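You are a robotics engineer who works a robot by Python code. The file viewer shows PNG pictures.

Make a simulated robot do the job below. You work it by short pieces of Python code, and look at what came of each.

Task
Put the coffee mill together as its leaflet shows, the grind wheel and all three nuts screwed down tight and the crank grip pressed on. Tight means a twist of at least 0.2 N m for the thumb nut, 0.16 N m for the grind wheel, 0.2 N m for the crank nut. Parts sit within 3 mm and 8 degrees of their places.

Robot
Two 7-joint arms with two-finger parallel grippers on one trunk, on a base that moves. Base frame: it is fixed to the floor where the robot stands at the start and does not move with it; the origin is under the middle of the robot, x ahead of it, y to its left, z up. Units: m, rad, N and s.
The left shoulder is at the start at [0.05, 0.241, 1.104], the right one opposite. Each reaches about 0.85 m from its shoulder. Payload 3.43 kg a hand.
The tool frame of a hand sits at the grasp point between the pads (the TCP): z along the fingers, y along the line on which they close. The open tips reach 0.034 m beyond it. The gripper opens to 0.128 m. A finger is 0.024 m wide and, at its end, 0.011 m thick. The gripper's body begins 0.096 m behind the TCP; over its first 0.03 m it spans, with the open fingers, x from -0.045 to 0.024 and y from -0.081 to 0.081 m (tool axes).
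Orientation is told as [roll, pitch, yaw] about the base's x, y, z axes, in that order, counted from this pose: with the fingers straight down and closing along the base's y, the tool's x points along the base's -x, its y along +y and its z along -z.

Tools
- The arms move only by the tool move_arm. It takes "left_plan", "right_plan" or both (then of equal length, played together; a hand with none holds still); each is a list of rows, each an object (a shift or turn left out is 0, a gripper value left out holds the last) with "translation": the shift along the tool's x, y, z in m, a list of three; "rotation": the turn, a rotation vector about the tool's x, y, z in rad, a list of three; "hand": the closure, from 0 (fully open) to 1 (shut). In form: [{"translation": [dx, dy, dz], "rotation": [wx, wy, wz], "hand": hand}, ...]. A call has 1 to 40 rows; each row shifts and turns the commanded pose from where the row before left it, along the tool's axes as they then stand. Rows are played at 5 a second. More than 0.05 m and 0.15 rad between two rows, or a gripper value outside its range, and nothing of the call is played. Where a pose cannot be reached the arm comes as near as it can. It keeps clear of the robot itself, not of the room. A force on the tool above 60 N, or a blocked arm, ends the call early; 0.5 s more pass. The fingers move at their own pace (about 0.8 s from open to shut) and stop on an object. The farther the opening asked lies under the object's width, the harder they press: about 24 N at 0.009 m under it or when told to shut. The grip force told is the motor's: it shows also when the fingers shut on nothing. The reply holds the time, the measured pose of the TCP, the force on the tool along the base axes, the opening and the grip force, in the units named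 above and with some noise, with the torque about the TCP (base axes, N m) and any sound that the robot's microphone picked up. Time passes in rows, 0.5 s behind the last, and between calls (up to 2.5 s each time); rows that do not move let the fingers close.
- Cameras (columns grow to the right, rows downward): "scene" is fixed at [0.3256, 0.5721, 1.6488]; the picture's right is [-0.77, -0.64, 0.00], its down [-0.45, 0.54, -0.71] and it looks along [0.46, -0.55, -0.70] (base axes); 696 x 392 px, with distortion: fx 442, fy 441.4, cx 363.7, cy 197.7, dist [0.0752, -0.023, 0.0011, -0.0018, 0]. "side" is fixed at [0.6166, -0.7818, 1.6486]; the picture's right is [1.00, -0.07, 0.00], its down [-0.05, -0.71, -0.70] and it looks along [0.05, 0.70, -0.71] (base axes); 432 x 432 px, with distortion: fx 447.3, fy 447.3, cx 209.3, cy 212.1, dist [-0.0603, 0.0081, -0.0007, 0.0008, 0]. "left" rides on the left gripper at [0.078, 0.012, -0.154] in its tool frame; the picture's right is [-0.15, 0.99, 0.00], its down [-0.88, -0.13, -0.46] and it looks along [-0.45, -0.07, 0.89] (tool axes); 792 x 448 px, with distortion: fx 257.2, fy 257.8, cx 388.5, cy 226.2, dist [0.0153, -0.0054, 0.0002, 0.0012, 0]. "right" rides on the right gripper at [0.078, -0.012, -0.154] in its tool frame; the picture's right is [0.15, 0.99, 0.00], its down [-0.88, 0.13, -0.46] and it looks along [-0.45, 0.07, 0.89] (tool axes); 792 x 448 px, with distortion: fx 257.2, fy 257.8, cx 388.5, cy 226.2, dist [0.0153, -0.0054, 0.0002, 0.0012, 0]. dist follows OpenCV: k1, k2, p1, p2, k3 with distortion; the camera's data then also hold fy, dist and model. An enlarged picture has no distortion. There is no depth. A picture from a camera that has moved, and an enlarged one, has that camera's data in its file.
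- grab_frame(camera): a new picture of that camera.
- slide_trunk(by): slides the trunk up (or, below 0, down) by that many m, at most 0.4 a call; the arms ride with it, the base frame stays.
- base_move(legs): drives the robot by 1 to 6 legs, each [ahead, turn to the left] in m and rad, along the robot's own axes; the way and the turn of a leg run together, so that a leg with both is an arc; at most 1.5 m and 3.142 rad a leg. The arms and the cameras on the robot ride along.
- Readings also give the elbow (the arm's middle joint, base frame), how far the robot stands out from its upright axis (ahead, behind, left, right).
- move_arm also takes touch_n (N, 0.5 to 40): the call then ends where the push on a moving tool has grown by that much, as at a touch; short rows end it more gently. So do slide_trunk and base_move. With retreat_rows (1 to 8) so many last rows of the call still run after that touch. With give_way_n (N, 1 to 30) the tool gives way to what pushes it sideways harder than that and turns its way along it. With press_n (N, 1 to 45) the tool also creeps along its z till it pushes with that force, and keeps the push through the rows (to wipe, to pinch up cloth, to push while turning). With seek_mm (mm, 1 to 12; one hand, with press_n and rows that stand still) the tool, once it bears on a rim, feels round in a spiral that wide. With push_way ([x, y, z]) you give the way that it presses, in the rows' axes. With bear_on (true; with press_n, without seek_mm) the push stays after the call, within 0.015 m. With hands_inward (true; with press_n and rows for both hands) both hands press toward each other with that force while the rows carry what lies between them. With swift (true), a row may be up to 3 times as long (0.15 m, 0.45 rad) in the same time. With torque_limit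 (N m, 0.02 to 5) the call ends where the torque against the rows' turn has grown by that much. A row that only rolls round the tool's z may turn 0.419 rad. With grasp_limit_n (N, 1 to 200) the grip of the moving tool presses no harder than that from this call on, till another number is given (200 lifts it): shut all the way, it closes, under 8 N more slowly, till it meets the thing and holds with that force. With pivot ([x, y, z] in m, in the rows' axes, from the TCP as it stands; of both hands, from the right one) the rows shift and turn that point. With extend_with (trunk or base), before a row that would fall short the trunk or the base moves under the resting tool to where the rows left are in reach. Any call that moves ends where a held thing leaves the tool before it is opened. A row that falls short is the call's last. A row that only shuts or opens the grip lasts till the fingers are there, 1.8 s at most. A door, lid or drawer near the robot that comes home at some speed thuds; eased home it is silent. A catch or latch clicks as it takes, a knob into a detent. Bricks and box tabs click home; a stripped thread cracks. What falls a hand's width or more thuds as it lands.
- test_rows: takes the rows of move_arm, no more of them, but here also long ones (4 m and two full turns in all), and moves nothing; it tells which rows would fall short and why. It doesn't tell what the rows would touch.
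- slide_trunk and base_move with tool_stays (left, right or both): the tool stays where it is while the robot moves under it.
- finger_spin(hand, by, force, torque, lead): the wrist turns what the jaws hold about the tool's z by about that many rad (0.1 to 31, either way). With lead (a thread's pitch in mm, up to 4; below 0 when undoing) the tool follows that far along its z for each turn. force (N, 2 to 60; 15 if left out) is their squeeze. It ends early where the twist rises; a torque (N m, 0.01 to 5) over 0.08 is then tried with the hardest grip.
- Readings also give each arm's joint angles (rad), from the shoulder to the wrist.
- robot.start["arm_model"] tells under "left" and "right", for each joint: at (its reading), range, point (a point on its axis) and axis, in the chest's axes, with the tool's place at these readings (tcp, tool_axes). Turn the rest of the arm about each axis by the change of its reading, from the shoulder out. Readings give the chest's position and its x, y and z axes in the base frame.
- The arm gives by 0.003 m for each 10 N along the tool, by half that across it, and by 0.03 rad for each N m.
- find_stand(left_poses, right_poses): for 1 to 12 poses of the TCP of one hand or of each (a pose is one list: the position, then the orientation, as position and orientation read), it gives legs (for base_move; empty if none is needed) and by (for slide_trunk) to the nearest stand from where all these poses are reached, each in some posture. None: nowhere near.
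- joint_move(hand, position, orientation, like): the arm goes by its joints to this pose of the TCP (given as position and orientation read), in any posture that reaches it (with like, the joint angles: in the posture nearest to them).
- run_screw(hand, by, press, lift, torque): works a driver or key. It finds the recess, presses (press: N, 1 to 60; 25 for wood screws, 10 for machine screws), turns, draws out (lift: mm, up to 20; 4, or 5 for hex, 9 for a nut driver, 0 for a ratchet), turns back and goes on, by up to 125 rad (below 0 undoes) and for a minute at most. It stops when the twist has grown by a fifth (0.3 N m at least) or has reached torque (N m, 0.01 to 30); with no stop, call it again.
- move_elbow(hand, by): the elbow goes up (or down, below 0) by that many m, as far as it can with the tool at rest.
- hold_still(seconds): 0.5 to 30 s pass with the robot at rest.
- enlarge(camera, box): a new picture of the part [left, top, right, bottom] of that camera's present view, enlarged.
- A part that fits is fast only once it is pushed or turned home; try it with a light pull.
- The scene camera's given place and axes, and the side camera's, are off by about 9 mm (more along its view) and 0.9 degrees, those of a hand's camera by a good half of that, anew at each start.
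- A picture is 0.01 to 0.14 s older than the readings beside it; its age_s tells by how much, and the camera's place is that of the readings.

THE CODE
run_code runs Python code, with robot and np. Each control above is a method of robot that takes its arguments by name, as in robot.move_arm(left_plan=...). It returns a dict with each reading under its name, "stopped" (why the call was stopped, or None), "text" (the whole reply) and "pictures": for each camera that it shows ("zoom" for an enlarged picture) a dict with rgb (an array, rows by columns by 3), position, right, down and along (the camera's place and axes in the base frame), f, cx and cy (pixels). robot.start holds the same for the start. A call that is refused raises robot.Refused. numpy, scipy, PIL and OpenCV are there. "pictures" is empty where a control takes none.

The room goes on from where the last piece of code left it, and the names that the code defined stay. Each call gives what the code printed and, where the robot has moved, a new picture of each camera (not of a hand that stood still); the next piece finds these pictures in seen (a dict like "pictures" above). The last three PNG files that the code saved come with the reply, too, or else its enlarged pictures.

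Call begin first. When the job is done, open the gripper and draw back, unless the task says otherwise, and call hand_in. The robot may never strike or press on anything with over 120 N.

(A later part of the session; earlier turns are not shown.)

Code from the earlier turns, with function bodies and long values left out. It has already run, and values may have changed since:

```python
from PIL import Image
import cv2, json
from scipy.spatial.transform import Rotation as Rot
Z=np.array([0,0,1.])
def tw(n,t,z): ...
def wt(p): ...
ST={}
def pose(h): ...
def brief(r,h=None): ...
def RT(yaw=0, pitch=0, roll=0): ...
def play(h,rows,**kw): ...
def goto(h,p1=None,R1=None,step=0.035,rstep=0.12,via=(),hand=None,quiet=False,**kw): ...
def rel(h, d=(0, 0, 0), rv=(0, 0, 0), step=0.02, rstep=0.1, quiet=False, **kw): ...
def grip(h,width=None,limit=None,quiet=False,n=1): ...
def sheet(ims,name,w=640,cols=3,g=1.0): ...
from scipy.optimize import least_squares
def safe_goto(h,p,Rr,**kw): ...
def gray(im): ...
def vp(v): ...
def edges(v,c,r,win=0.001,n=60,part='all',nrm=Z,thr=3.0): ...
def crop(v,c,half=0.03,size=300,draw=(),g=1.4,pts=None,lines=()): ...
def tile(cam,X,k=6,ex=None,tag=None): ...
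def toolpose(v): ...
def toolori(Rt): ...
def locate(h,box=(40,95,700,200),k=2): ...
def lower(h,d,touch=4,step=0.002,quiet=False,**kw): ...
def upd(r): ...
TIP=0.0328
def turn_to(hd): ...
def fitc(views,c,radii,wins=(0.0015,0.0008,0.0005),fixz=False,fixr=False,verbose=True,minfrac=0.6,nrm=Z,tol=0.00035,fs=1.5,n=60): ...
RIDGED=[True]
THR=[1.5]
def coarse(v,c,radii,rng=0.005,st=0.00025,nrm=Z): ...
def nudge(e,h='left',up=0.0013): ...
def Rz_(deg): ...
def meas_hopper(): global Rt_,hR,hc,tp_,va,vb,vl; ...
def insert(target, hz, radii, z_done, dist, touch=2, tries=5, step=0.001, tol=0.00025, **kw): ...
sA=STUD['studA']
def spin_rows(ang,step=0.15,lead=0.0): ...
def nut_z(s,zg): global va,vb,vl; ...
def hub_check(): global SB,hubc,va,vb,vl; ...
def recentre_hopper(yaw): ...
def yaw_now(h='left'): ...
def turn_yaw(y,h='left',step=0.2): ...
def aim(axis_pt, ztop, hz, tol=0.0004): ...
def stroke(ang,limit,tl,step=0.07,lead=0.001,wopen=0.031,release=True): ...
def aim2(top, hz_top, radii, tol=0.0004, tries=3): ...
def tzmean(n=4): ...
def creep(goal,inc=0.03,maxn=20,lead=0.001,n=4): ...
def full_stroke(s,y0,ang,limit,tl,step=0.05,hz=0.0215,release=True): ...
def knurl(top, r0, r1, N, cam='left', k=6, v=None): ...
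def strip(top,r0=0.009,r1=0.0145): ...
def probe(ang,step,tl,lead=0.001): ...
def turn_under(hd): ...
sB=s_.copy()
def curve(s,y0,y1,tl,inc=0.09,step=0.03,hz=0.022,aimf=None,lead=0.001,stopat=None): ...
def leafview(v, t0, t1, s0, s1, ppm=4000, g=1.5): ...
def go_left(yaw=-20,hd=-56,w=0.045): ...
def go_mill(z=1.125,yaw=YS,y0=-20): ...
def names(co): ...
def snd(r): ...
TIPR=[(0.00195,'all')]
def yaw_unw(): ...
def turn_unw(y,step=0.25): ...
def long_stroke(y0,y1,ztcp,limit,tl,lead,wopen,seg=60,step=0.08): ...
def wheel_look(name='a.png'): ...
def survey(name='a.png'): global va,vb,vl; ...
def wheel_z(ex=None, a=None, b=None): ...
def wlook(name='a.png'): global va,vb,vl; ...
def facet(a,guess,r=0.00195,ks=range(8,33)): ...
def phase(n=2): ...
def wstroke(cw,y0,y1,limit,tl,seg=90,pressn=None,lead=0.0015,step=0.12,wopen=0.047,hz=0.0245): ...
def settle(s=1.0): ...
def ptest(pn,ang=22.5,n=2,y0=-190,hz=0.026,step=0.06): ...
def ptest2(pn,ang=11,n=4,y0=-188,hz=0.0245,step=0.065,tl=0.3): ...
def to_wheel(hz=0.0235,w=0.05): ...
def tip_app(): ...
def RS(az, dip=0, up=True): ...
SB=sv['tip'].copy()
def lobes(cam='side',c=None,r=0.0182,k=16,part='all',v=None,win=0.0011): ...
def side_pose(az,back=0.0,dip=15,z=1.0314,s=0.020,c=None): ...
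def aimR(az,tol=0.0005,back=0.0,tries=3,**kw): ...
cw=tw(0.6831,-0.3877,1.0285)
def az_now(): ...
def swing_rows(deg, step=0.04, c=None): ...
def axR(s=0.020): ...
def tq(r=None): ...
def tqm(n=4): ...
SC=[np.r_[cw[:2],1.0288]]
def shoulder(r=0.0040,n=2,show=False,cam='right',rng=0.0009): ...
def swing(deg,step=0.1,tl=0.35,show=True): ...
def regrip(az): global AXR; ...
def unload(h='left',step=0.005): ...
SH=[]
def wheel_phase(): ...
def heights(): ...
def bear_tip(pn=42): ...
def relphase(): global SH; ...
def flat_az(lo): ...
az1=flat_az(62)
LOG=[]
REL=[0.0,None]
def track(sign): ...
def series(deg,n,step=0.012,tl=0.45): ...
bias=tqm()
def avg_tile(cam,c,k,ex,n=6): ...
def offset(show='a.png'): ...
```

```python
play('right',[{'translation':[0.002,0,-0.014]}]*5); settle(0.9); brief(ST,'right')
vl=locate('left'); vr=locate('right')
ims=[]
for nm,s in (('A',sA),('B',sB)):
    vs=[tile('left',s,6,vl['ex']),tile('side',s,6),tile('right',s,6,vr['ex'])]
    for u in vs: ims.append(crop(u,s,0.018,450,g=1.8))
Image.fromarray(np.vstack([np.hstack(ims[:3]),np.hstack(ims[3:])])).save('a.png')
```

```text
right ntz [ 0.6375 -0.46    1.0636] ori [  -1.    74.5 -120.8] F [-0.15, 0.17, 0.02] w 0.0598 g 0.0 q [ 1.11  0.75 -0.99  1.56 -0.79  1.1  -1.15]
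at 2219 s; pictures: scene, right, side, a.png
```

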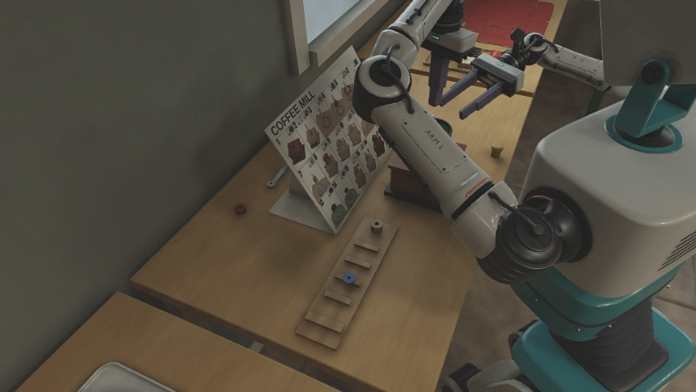

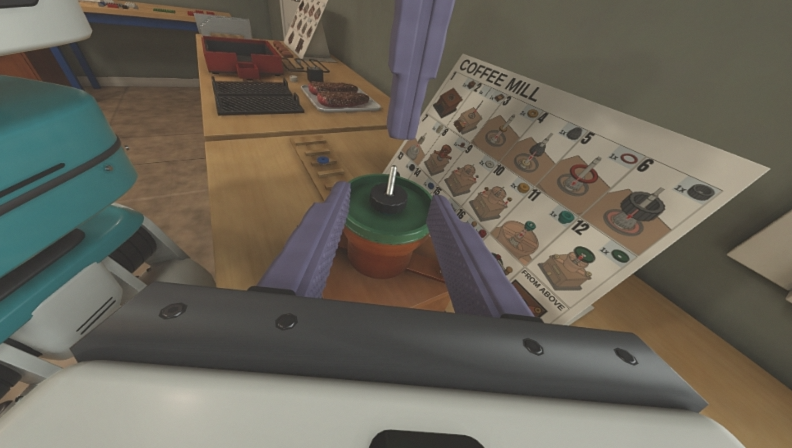

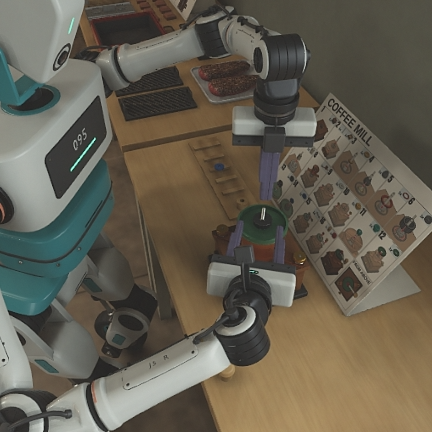

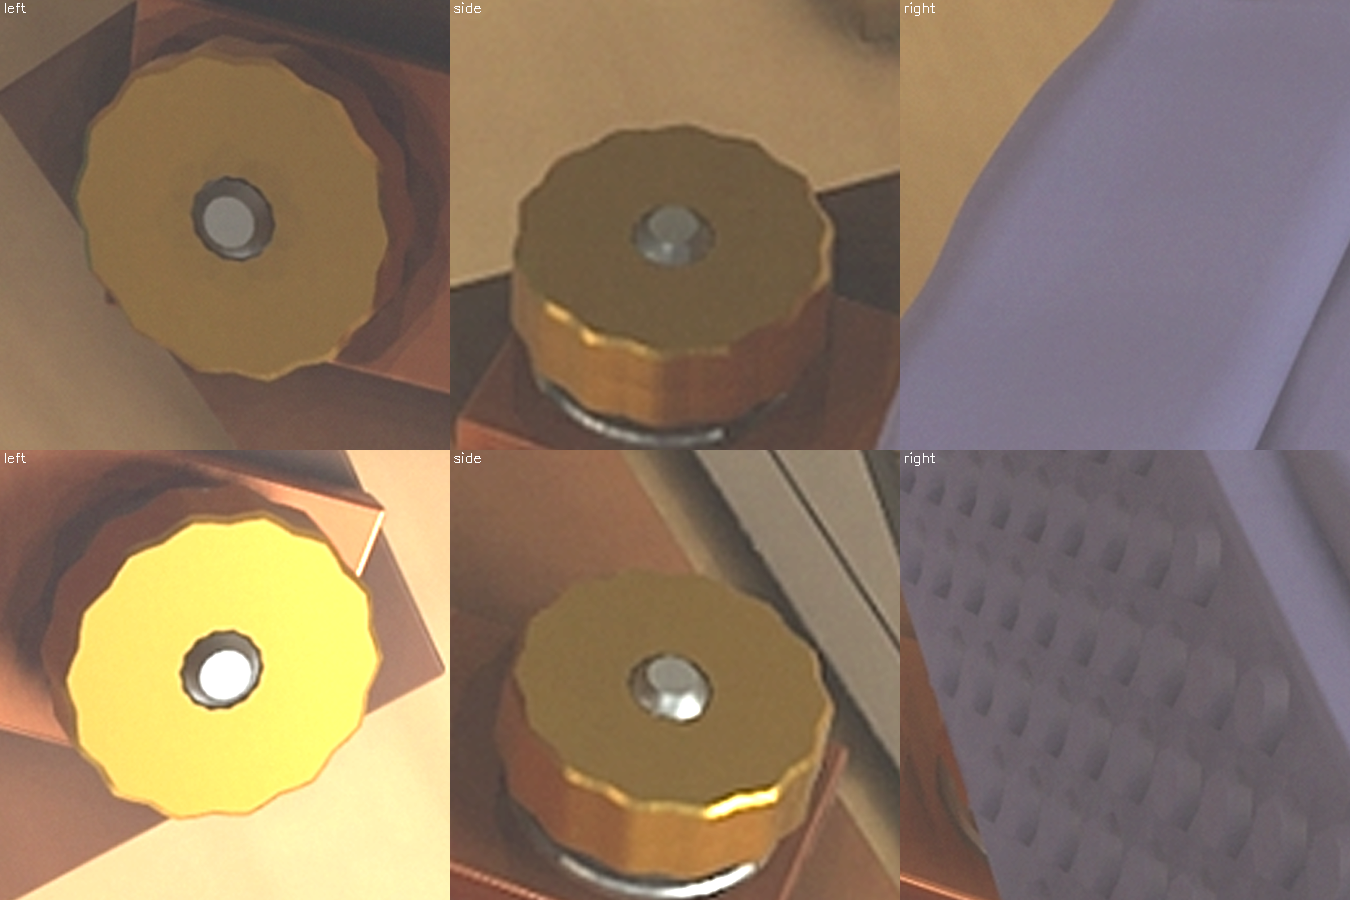

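```python
def standout(s,cam='left',ex=None,rt=0.00198,rh=0.00321,dz0=0.0012,nl=14):
    a=avg_tile(cam,s,6,ex); a['rgb']=(a['rgb']*0.6).astype(np.uint8); th=THR[0]; THR[0]=1.0
    cs,rs,_=fitc([a],coarse(a,s,[(rt,'all')],0.001),[(rt,'all')],wins=(0.0003,0.0002),fixz=True,minfrac=0.3,verbose=False); THR[0]=th
    p_,Rn=vp(a); dz=dz0
    for win in (0.0004,0.00025):
        e=edges(a,cs-Z*dz,rh,win,n=240,thr=1.0)
        d=np.c_[(e[:,0]-a['cx'])/a['f'],(e[:,1]-a['cy'])/a['f'],np.ones(len(e))]@Rn.T
        def f(x):
            X=p_+d*((cs[2]-x[0]-p_[2])/d[:,2])[:,None]-cs; th_=np.arctan2(X[:,1],X[:,0]); return (np.hypot(X[:,0],X[:,1])-x[1]-x[2]*np.cos(nl*th_)-x[3]*np.sin(nl*th_))*1e3
        o=least_squares(f,[dz,rh,0,0],loss='cauchy',f_scale=0.05,x_scale=1e-4); dz=o.x[0]
    print(cam,'tip r %.2f'%(rs[0]*1000),'dz %.2f r %.2f'%(o.x[0]*1000,o.x[1]*1000),'inl %.2f'%np.mean(np.abs(o.fun)<0.08))
for s in (sA,sB): standout(s,'left',vl['ex']); standout(s,'side')
cws=[]
for i in range(3):
    vl=locate('left'); va=tile('left',cw,5,vl['ex']); vb=tile('side',cw,6); c_,g=wheel_z(a=va,b=vb); t_,_,_=fitc([tile('left',SB,6,vl['ex']),vb,tile('right',SB,6,locate('right')['ex'])],SB,TIPR,wins=(0.001,0.0006,0.0004),minfrac=0.4,fixr=True); print('wheel',wt(c_))
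Image.fromarray(np.zeros((8,8,3),np.uint8)).save('a.png')
```

```text
left tip r 1.97 dz 1.39 r 3.31 inl 0.82
side tip r 1.90 dz 1.33 r 3.14 inl 0.30
left tip r 2.07 dz 1.47 r 3.30 inl 0.92
side tip r 1.95 dz 1.56 r 2.90 inl 0.28
[ 0.6839 -0.3859  1.0571] r [1.95] good 3 / 3 [0.55 0.77 1.  ]
wheel [ 0.6829 -0.3875  1.0285]
[ 0.6839 -0.3859  1.0571] r [1.95] good 3 / 3 [0.57 0.78 1.  ]
wheel [ 0.6829 -0.3875  1.0285]
[ 0.6839 -0.3859  1.0571] r [1.95] good 3 / 3 [0.58 0.78 1.  ]
wheel [ 0.683  -0.3875  1.0285]
at 2219 s; pictures: a.png
```

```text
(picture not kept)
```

```python
def cop(n=8):
    # where the left's load acts, in the plane of its fingertips (mm from the tool axis), and the force
    Fs=[];Ts=[]
    for i in range(n):
        r=settle(0.5); Fs.append(r['left_mean force']); Ts.append(r['left_torque'])
    F=np.mean(Fs,0); Tq=np.mean(Ts,0)-TB0; Rc=pose('left')[1]; Tq=Tq-np.cross(Rc[:,2]*TIP,F)
    return np.round(wt(np.array([-Tq[1],Tq[0],0])/F[2])[:2]*1000,1),np.round(wt(F),1)
az1=79.0
safe_goto('right',*side_pose(az1,0.06),step=0.01,quiet=True,hand=1-0.05/0.128); settle(0.6); print(aimR(az1,back=0.06))
p,Rc=pose('right'); r=goto('right',p+Rc[:,2]*0.06,Rc,step=0.004,touch_n=3,quiet=True); settle(0.6); print(r['stopped'],aimR(az1)); AXR=axR()
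grip('left',0.012,n=1,quiet=True); turn_unw(-112); settle(0.5)
vl=locate('left'); e=wt(np.r_[cw[:2],SB[2]]+Z*(TIP+0.004)-toolpose(vl)[0]); rel('left',e,step=0.004,touch_n=3,quiet=True); settle(0.6); print(aim(np.r_[cw[:2],0],SB[2],TIP+0.004))
vl=locate('left'); ztip=toolpose(vl)[0][2]-TIP
lower('left',ztip-1.0305,touch=3,step=0.003,quiet=True); settle(0.6)
TB0=np.mean([settle(0.5)['left_torque'] for i in range(10)],0); bias=tqm(6); print(TB0,bias)
grip('left',None,limit=40,n=2,quiet=True)
r=upd(robot.move_arm(left_plan=[{}]*15,press_n=40,bear_on=True)); settle(1.5)
def lstate():
    vl=locate('left'); tp_,Rt_=toolpose(vl); tip=tp_+Rt_[:,2]*TIP; print('tips',wt(tip),'lean',toolori(Rt_),'cop',cop()); return tip,Rt_
tip,Rt_=lstate()
Image.fromarray(np.zeros((8,8,3),np.uint8)).save('a.png')
```

```text
[-0.31 -0.22  0.37]
None [-0.61 -0.03 -0.45]
(array([-0.0001, -0.0008, -0.0004]), 60)
   went down 32.6 of 32.0 mm
[-0.002 -0.008  0.003] [-0.0007 -0.0017]
tips [ 0.6808 -0.3887  1.0284] lean [   0.86   -0.39 -111.93] cop (array([-0.8,  5. ]), array([-0.6,  1.1, 40.1]))
at 2259 s; pictures: scene, right, left, side, a.png
```

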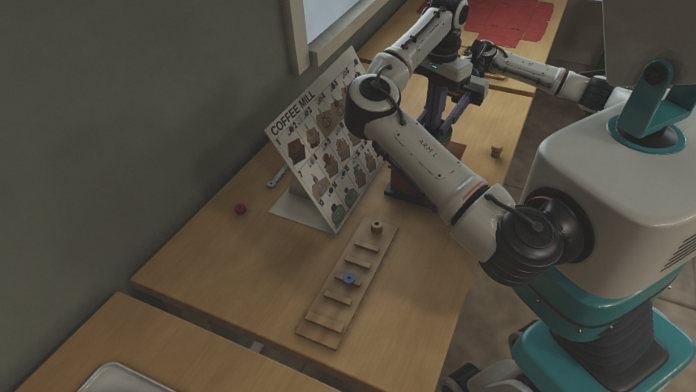

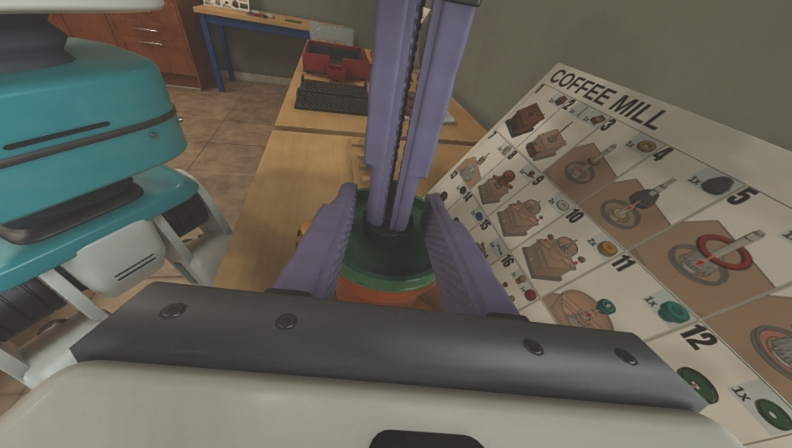

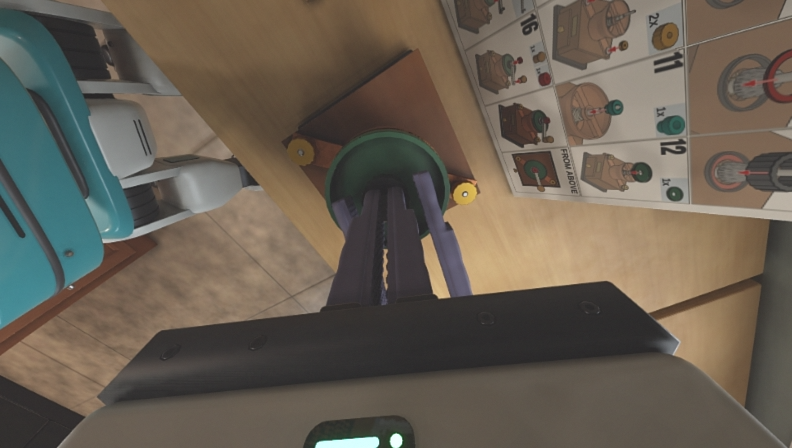

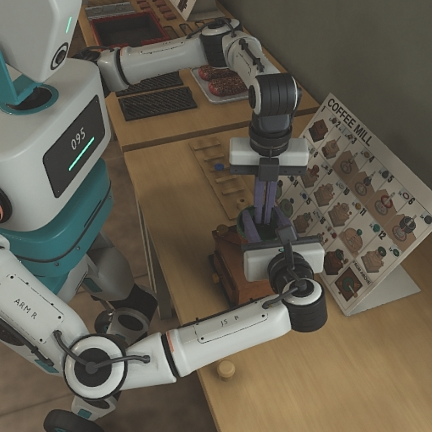

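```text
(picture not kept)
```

```python
def straighten(tip,Rt_,pn,rv_extra=np.zeros(3),gain=1.0):
    p,Rc=pose('left'); rv=np.cross(Rt_[:,2],-Z)*gain+rv_extra; Q=Rot.from_rotvec(rv).as_matrix()
    e=(np.r_[cw[:2],tip[2]]-tip)*gain; d=e+(Rc[:,2]*TIP-Q@Rc[:,2]*TIP); d[2]=0
    rows=[{'translation':(Rc.T@d/3).tolist(),'rotation':(Rc.T@rv/3).tolist()}]*3+[{}]*6
    r=upd(robot.move_arm(left_plan=rows,press_n=pn,bear_on=True)); settle(1.0); print(snd(r))
for i in range(2):
    straighten(tip,Rt_,40); tip,Rt_=lstate()
a=tile('right',cw,5); sheet([crop(a,cw,0.03,900,g=2.4)],'a.png',w=900)
```

```text
[]
tips [ 0.6827 -0.3892  1.0285] lean [  -0.01   -0.6  -111.93] cop (array([-1.5,  2.3]), array([-0.9,  0.1, 39.8]))
[]
tips [ 0.683  -0.3885  1.0285] lean [   0.05   -0.41 -111.95] cop (array([-1.9, -2.8]), array([-1. , -1.6, 39.6]))
at 2273 s; pictures: scene, side, a.png
```

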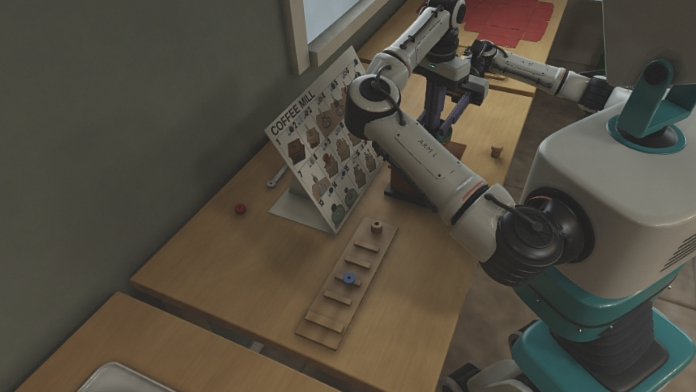

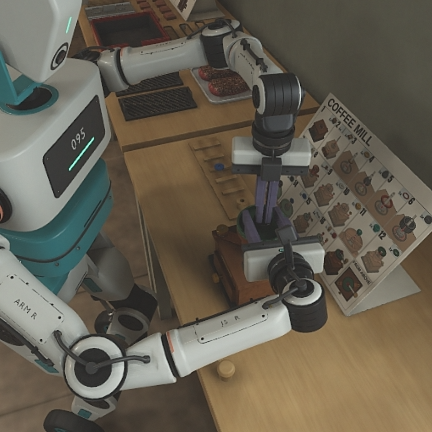

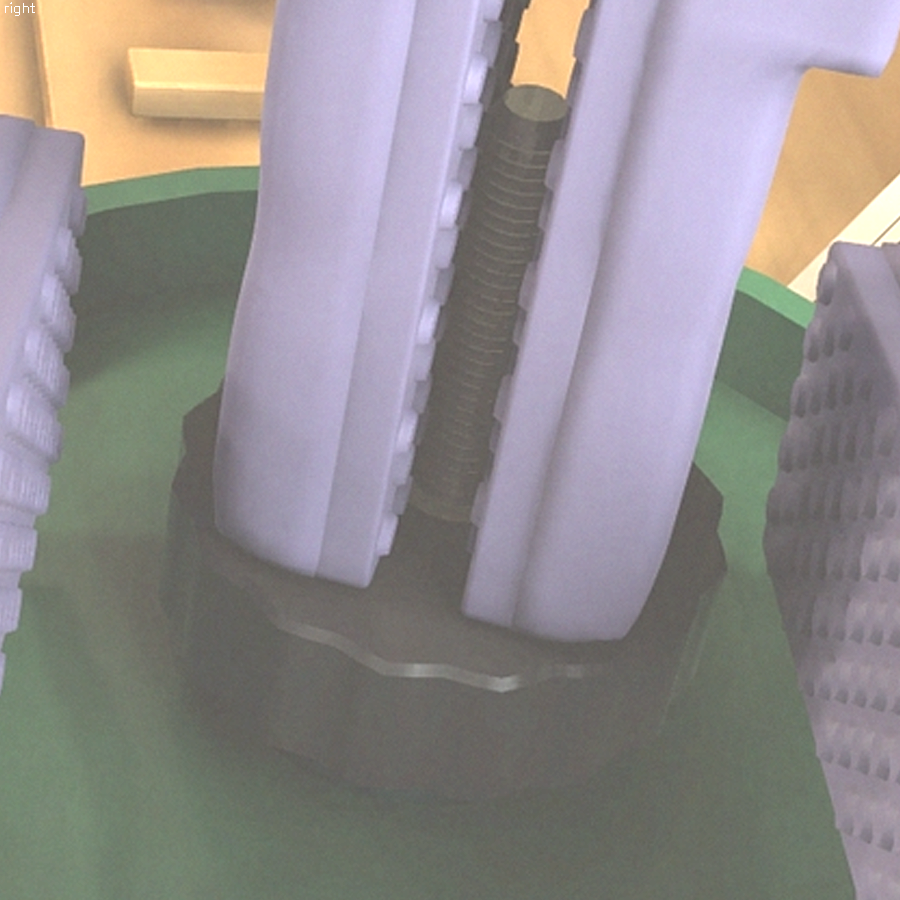

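```python
def shoulder_stroke(n=3,deg=7,step=0.02,tl=0.45):
    grip('right',None,limit=40,n=2,quiet=True); print('w',ST['right_width'],ST['right_mean force'],ST['left_mean force'],np.round(tqm(2)-bias,3))
    for k in range(n):
        r=upd(robot.move_arm(right_plan=swing_rows(deg,step),torque_limit=tl)); t=np.array(tq(r))-bias; t2=tqm(2)-bias
        print('az %.1f R %.2f %.2f L %.2f %.2f'%(az_now(),t[0],t2[0],t[1],t2[1]),r['right_contact_force'],r['left_contact_force'],ST['right_width'],[s[:50] for s in snd(r)])
        if r['stopped']: break
    print(cop(4))
shoulder_stroke()
grip('right',0.048,n=1,quiet=True); unload(); grip('left',0.012,n=1,quiet=True); rel('left',(0,0,0.034),step=0.005,quiet=True); settle(0.6)
SC[0]=np.r_[cw[:2],1.0283]; print('shaft, wheel, rel',relphase(),relphase()); offset()
```

```text
w 0.037 [2.4, 0.87, -0.16] [-1.94, -1.67, 39.86] [-0.037 -0.013]
az 72.2 R 0.20 0.20 L 0.22 0.21 [3.9, 2.5, 1.1] [-2.9, -2.5, 39.9] 0.0369 []
az 64.8 R 0.07 0.10 L 0.11 0.10 [2.6, 1.8, 0.5] [-2.3, -1.4, 39.0] 0.0361 []
az 57.7 R -0.05 -0.07 L -0.06 -0.03 [1.7, 1.5, 1.7] [-1.7, -2.2, 39.3] 0.0351 []
(array([ 1.5, -0.1]), array([-2.1, -1.6, 39.7]))
unloaded [-0.56, -2.98, 0.99]
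shaft, wheel, rel (8.4, -1.0, -1.5, -9.4, 0.02) (8.2, -1.0, -1.7, -9.2, 0.02)
shoulder r 3.97 hole: dz 0.19 r 5.24 inl 0.82 | outline dz 0.76 r 18.53
at 2298 s; pictures: scene, right, left, side, a.png
```

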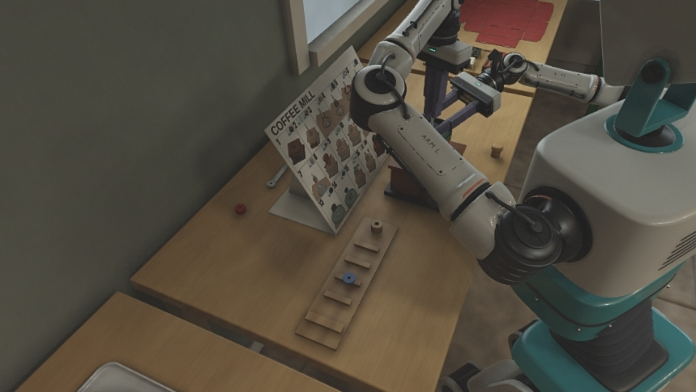

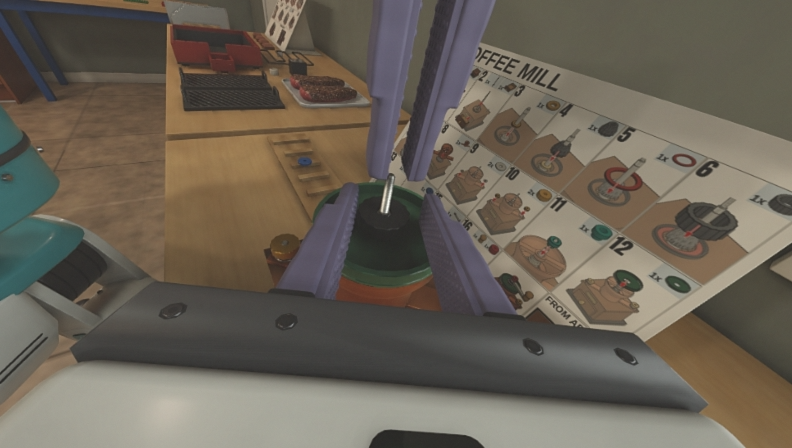

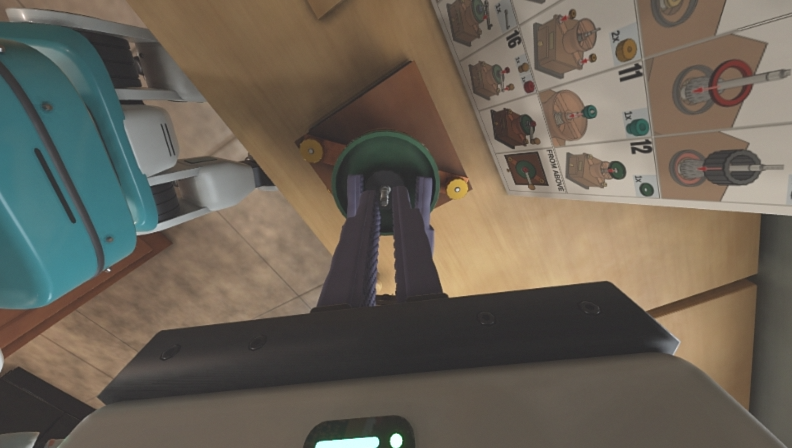

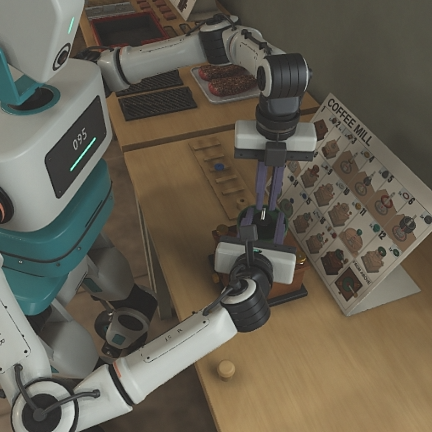

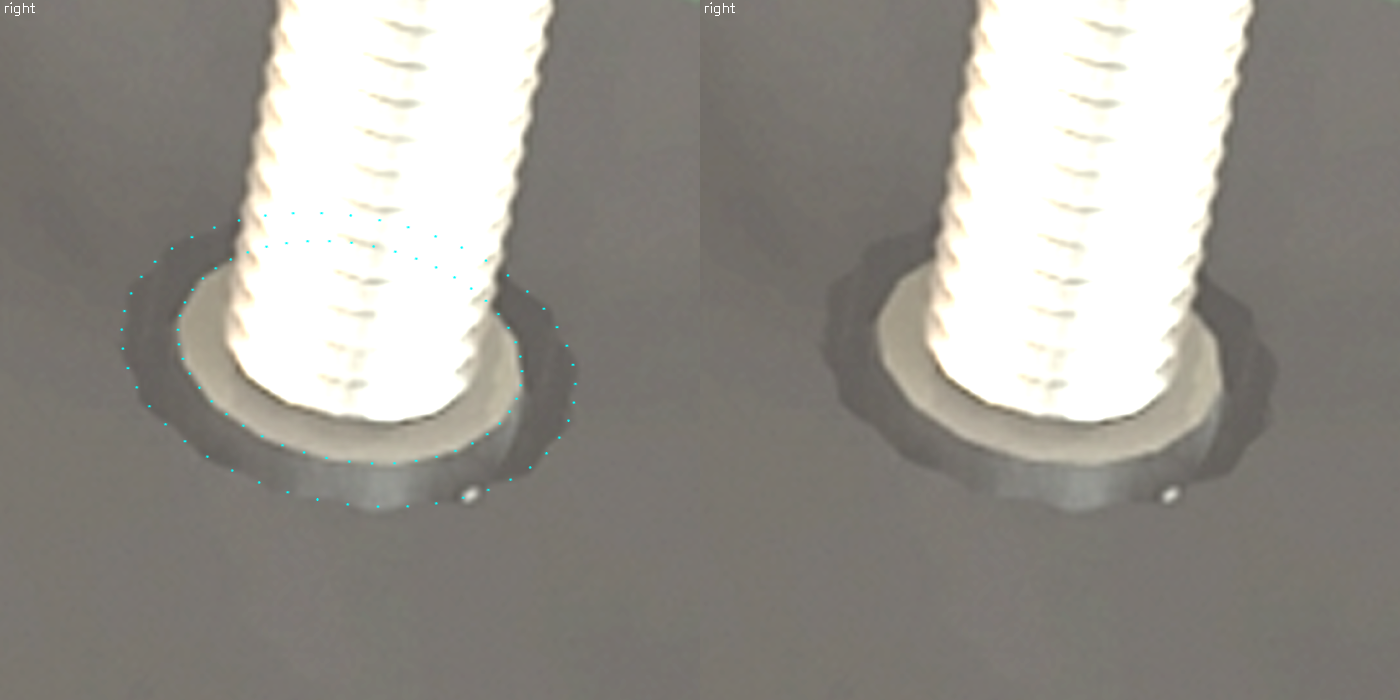

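```python
print(aimR(55)); AXR=axR(); grip('right',None,limit=40,n=3,quiet=True); print(ST['right_width'])
play('right',swing_rows(-(84-az_now()),0.06)); settle(0.5); print(ST['right_width'],ST['right_mean force']); grip('right',0.048,n=1,quiet=True); settle(0.5); print(aimR(84)); AXR=axR(); print(relphase())
safe_goto('left',pose('left')[0],RT(-110),quiet=True); settle(0.6)
vl=locate('left'); e=wt(np.r_[cw[:2],SB[2]]+Z*(TIP+0.004)-toolpose(vl)[0]); rel('left',e,step=0.004,touch_n=3,quiet=True); settle(0.6); print(aim(np.r_[cw[:2],0],SB[2],TIP+0.004))
vl=locate('left'); ztip=toolpose(vl)[0][2]-TIP
lower('left',ztip-1.0305,touch=3,step=0.003,quiet=True); settle(0.6)
TB0=np.mean([settle(0.5)['left_torque'] for i in range(10)],0); bias=tqm(6); print(TB0,bias)
grip('left',None,limit=40,n=2,quiet=True)
r=upd(robot.move_arm(left_plan=[{}]*15,press_n=36)); r=upd(robot.move_arm(left_plan=[{}]*10,press_n=20,bear_on=True)); settle(1.5)
tip,Rt_=lstate()
for i in range(2):
    straighten(tip,Rt_,20); tip,Rt_=lstate()
shoulder_stroke(2,5,0.015)
Image.fromarray(np.zeros((8,8,3),np.uint8)).save('a.png')
```

```text
[-0.21  0.31  0.63]
0.0344
0.0344 [-0.02, 0.12, -0.1]
[ 0.02 -0.35 -0.57]
(-6.8, 5.8, 5.3, -9.9, 0.023)
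(array([ 0.0002,  0.0002, -0.0001]), 62)
   went down 33.6 of 32.7 mm
[-0.001 -0.003  0.017] [-0.0063 -0.005 ]
tips [ 0.6822 -0.3884  1.0285] lean [   0.31   -0.16 -109.98] cop (array([-2.8,  3.8]), array([-0.6,  0.4, 21.1]))
[]
tips [ 0.6827 -0.3883  1.0285] lean [   0.13   -0.27 -109.94] cop (array([-0.4, -1.6]), array([ 0. , -0.4, 19.1]))
[]
tips [ 0.6833 -0.3878  1.0285] lean [  -0.04   -0.52 -109.98] cop (array([-3. , -3.6]), array([-0.8, -0.9, 18.8]))
w 0.0346 [1.54, 0.15, 0.11] [-1.42, -0.35, 19.21] [-0.054 -0.07 ]
az 79.3 R 0.09 0.06 L 0.04 0.04 [2.8, 1.0, 0.1] [-1.1, 0.0, 18.9] 0.0346 []
az 74.4 R 0.17 0.11 L 0.11 0.12 [4.2, 0.9, 0.4] [-2.3, 0.2, 19.0] 0.0346 []
(array([4. , 0.2]), array([-2.7, -0.1, 19.4]))
at 2360 s; pictures: scene, right, left, side, a.png
```

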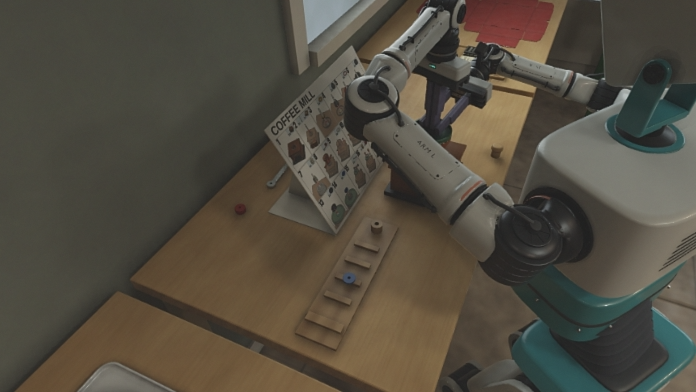

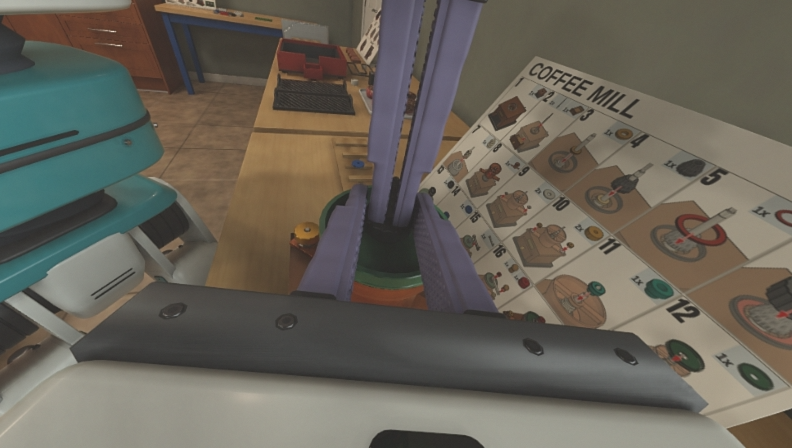

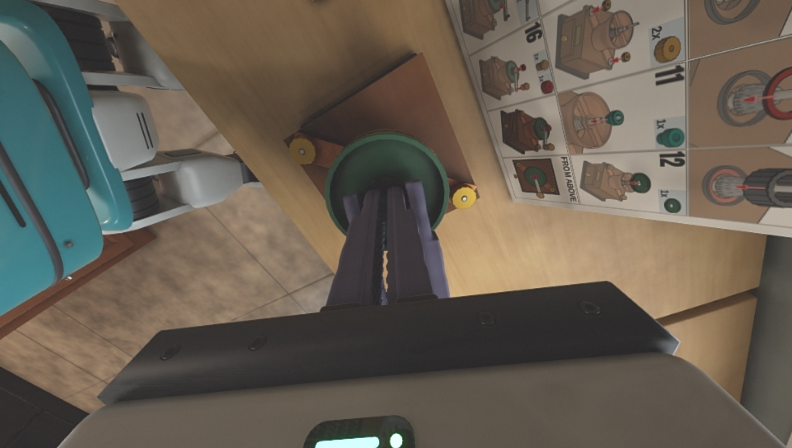

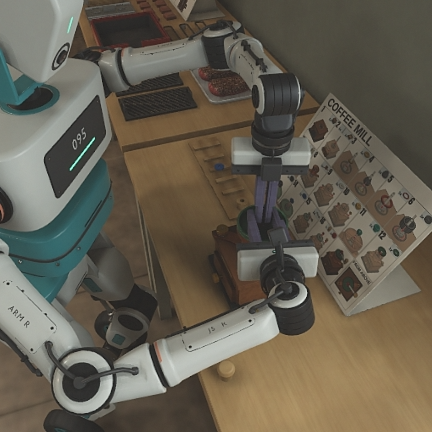

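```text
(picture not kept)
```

```python
import inspect,types
names=[k for k,v in globals().items() if isinstance(v,types.FunctionType)]
print(names)
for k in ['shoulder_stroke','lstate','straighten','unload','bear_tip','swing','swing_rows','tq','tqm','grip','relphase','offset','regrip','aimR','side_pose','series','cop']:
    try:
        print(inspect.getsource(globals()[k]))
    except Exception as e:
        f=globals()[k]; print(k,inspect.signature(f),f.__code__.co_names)
r=robot.hold_still(seconds=0.5)
print(r['text'])
```

```text
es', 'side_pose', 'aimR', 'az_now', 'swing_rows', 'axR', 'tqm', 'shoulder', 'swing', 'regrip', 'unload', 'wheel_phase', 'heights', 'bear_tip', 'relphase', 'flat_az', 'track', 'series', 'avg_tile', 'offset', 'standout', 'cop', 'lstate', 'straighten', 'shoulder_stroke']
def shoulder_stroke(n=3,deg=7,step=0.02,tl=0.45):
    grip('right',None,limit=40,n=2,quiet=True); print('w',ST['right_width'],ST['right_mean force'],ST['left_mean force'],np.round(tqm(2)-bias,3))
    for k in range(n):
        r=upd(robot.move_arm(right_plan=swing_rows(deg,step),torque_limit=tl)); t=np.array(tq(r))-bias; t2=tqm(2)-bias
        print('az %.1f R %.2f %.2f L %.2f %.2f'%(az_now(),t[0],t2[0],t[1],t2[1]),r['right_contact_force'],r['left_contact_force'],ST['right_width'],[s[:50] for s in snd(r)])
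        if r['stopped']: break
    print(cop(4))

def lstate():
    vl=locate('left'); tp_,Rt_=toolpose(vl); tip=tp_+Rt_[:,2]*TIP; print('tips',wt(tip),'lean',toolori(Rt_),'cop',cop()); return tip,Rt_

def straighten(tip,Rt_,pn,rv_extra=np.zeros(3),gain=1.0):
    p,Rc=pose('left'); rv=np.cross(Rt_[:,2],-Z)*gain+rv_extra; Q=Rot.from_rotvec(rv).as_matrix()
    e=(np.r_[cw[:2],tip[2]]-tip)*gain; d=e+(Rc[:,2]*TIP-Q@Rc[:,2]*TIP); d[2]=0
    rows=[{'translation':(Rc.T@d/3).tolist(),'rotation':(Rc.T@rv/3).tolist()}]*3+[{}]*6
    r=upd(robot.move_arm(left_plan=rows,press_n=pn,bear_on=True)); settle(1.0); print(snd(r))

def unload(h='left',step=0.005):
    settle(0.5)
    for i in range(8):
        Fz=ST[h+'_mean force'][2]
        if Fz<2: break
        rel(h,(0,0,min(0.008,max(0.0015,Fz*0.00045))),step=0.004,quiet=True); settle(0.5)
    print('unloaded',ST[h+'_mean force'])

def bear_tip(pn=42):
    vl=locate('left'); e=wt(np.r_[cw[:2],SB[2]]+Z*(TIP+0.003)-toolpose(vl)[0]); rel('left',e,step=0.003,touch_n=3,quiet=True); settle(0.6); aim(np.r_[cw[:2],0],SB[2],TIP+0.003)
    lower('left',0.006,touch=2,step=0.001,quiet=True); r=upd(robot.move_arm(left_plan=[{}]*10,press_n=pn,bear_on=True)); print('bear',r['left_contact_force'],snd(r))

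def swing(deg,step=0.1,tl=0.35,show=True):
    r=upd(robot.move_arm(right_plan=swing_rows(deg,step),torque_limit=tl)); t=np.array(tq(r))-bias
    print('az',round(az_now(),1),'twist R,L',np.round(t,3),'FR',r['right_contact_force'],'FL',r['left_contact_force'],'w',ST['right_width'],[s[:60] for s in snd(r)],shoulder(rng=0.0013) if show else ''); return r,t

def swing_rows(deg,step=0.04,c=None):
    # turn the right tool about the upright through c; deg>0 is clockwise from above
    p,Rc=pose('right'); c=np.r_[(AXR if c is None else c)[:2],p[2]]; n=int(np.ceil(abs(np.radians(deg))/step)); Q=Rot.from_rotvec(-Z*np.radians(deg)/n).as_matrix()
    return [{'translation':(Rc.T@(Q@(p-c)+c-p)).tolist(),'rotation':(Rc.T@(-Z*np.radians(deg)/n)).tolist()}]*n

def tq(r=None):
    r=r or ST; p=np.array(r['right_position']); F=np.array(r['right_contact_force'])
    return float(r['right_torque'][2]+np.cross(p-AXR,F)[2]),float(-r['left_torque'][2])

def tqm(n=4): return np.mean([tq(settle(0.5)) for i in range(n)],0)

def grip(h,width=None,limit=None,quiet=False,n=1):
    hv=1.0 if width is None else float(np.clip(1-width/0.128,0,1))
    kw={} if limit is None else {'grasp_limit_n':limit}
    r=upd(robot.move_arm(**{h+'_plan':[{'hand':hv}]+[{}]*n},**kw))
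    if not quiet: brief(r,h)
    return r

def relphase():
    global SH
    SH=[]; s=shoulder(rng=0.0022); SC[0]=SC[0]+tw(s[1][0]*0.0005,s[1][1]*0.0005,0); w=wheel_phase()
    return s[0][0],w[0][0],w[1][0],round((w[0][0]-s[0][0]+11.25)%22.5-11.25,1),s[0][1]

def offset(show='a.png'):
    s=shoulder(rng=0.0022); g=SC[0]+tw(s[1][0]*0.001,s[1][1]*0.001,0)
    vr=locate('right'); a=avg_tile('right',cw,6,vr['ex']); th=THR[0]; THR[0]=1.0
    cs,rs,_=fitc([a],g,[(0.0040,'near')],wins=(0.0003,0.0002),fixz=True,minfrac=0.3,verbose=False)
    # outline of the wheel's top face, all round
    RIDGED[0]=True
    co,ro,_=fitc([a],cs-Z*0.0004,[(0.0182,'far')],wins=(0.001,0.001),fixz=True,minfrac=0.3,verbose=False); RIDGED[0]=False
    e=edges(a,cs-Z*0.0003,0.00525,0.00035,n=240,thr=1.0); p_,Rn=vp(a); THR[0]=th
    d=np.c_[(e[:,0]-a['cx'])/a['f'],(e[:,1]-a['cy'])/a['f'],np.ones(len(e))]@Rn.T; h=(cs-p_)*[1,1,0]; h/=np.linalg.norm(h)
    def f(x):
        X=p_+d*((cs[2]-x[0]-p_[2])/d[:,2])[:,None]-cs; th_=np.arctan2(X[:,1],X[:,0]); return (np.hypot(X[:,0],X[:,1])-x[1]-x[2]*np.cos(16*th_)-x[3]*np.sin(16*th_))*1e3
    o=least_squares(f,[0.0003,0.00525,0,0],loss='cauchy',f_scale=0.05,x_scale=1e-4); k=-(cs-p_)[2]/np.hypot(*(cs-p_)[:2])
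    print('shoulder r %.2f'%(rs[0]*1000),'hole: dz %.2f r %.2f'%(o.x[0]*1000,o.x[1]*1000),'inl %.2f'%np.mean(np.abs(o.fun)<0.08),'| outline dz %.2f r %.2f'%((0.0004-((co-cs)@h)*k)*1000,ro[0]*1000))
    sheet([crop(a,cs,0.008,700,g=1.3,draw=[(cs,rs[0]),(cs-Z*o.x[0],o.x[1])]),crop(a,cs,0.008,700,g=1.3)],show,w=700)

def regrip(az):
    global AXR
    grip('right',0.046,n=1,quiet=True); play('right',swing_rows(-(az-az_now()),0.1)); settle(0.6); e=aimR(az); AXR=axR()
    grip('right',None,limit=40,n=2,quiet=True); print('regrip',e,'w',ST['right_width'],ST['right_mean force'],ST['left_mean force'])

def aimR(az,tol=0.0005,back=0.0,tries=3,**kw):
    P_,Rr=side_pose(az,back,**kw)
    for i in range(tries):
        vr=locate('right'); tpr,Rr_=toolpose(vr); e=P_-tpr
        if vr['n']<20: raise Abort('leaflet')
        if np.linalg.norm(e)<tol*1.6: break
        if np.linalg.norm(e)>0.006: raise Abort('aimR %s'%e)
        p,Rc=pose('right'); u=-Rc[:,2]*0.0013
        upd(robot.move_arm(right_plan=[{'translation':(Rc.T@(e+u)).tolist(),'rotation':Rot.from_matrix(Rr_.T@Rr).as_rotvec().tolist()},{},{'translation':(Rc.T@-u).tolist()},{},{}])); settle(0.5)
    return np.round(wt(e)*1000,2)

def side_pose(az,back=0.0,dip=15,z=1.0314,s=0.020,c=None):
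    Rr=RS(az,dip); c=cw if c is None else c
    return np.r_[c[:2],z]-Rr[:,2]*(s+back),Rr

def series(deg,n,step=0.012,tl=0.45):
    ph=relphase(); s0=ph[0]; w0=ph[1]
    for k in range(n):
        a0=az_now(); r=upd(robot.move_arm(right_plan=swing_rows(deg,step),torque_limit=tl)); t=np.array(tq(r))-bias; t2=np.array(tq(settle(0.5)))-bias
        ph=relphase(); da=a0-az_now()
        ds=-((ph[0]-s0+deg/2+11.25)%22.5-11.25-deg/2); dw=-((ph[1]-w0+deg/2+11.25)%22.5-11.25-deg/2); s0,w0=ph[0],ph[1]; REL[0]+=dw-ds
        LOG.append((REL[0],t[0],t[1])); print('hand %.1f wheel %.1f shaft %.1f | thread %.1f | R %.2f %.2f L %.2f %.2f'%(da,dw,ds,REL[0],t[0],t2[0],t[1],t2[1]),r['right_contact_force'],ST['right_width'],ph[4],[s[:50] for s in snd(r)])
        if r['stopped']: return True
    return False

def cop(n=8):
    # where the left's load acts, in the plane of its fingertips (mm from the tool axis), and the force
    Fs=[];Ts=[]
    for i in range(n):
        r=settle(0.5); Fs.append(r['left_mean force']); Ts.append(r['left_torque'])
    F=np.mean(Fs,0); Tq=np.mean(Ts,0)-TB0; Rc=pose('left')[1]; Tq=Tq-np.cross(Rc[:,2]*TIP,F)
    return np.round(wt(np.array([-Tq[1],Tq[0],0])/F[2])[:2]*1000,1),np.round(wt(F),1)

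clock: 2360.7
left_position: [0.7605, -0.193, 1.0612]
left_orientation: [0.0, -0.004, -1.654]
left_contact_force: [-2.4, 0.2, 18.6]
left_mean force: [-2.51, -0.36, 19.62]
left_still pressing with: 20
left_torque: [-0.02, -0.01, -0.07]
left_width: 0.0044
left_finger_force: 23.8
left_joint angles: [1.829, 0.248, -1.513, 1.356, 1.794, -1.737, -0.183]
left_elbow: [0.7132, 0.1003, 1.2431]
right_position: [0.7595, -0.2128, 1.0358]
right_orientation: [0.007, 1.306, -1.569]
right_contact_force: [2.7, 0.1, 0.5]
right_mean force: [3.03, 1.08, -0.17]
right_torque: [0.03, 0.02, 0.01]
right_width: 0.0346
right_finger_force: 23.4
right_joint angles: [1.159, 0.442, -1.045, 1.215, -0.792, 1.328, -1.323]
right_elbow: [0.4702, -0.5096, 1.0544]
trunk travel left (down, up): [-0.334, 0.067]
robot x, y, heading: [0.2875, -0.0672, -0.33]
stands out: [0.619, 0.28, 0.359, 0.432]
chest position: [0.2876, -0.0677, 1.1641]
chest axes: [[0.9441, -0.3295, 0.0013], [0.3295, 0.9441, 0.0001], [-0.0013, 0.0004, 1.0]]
at 2361 s; pictures: scene, side
```

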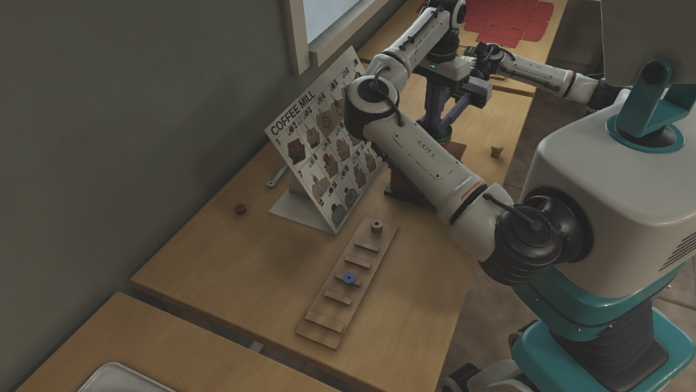

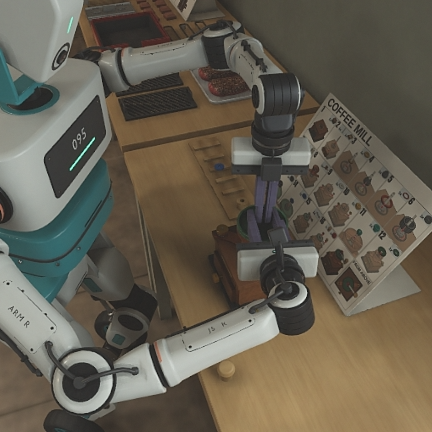

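```python
from PIL import Image
r=robot.enlarge(camera='scene',box=[325,205,425,305]); Image.fromarray(r['pictures']['zoom']['rgb']).save('a.png')
r=robot.enlarge(camera='scene',box=[260,60,400,240]); Image.fromarray(r['pictures']['zoom']['rgb']).save('b.png')
```

```text
at 2361 s; pictures: a.png, b.png
```

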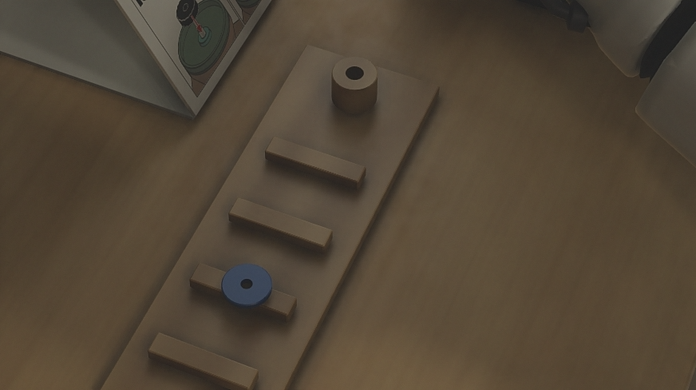

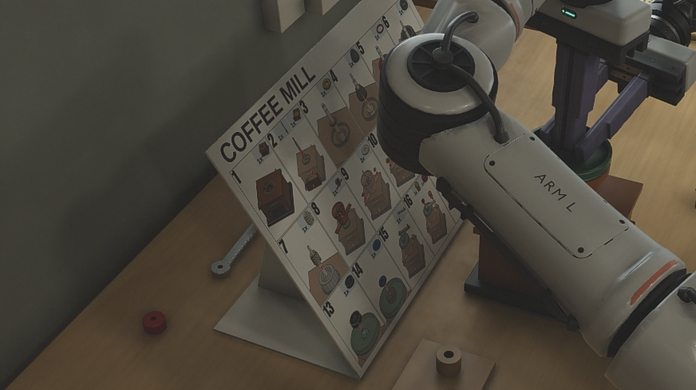

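```python
print('az',az_now(), 'bias',bias)
r=upd(robot.move_arm(left_plan=[{}]*10,press_n=40,bear_on=True)); settle(1.0); print(snd(r),ST['left_mean force'],ST['right_mean force'],np.round(tqm(3)-bias,3))
tip,Rt_=lstate()
```

```text
az 74.33736818554064 bias [-0.0063 -0.005 ]
[] [-2.91, 1.05, 39.82] [4.21, 0.6, 0.0] [0.074 0.058]
tips [ 0.6819 -0.3875  1.0284] lean [   0.37   -0.29 -110.1 ] cop (array([2.9, 2.7]), array([-2.4,  1.7, 39.5]))
at 2370 s; pictures: scene, side, 4321_zoom.png, 4322_zoom.png
```

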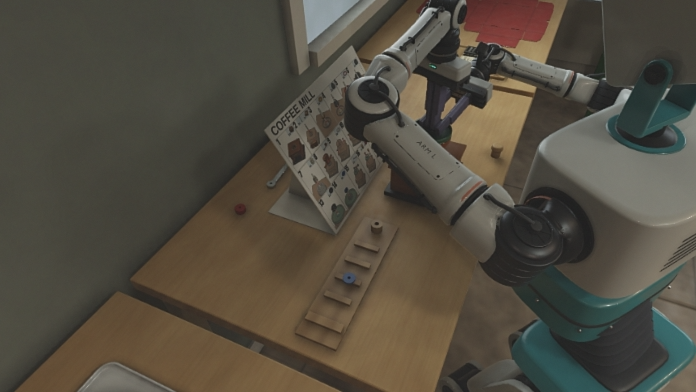

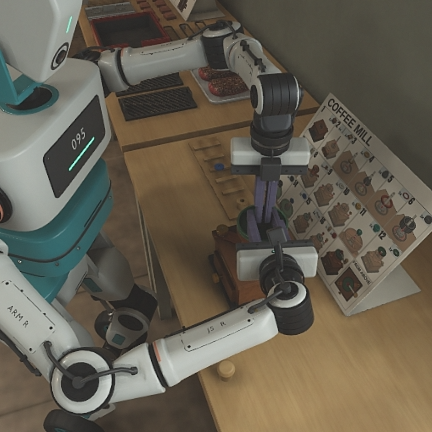

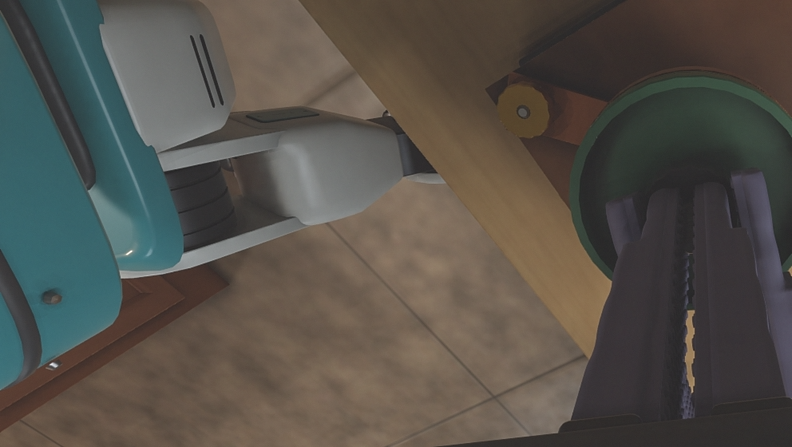

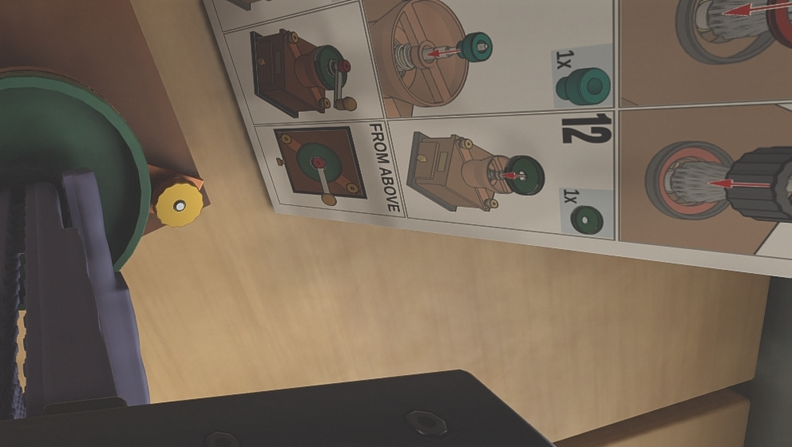

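```python
for k in range(4):
    r=upd(robot.move_arm(right_plan=swing_rows(4,0.012),torque_limit=0.4)); t=np.array(tq(r))-bias; t2=tqm(2)-bias
    print('az %.1f R %.2f %.2f L %.2f %.2f'%(az_now(),t[0],t2[0],t[1],t2[1]),r['right_contact_force'],r['left_contact_force'],ST['right_width'],[s[:50] for s in snd(r)])
    if r['stopped'] or t[0]>0.33: break
print(cop(4))
```

```text
az 70.2 R 0.45 0.29 L 0.34 0.27 [6.9, 0.6, -0.3] [-3.6, 1.6, 39.4] 0.0346 []
(array([5.2, 3.3]), array([-2.9,  1.8, 39.5]))
at 2374 s; pictures: scene, right, side
```

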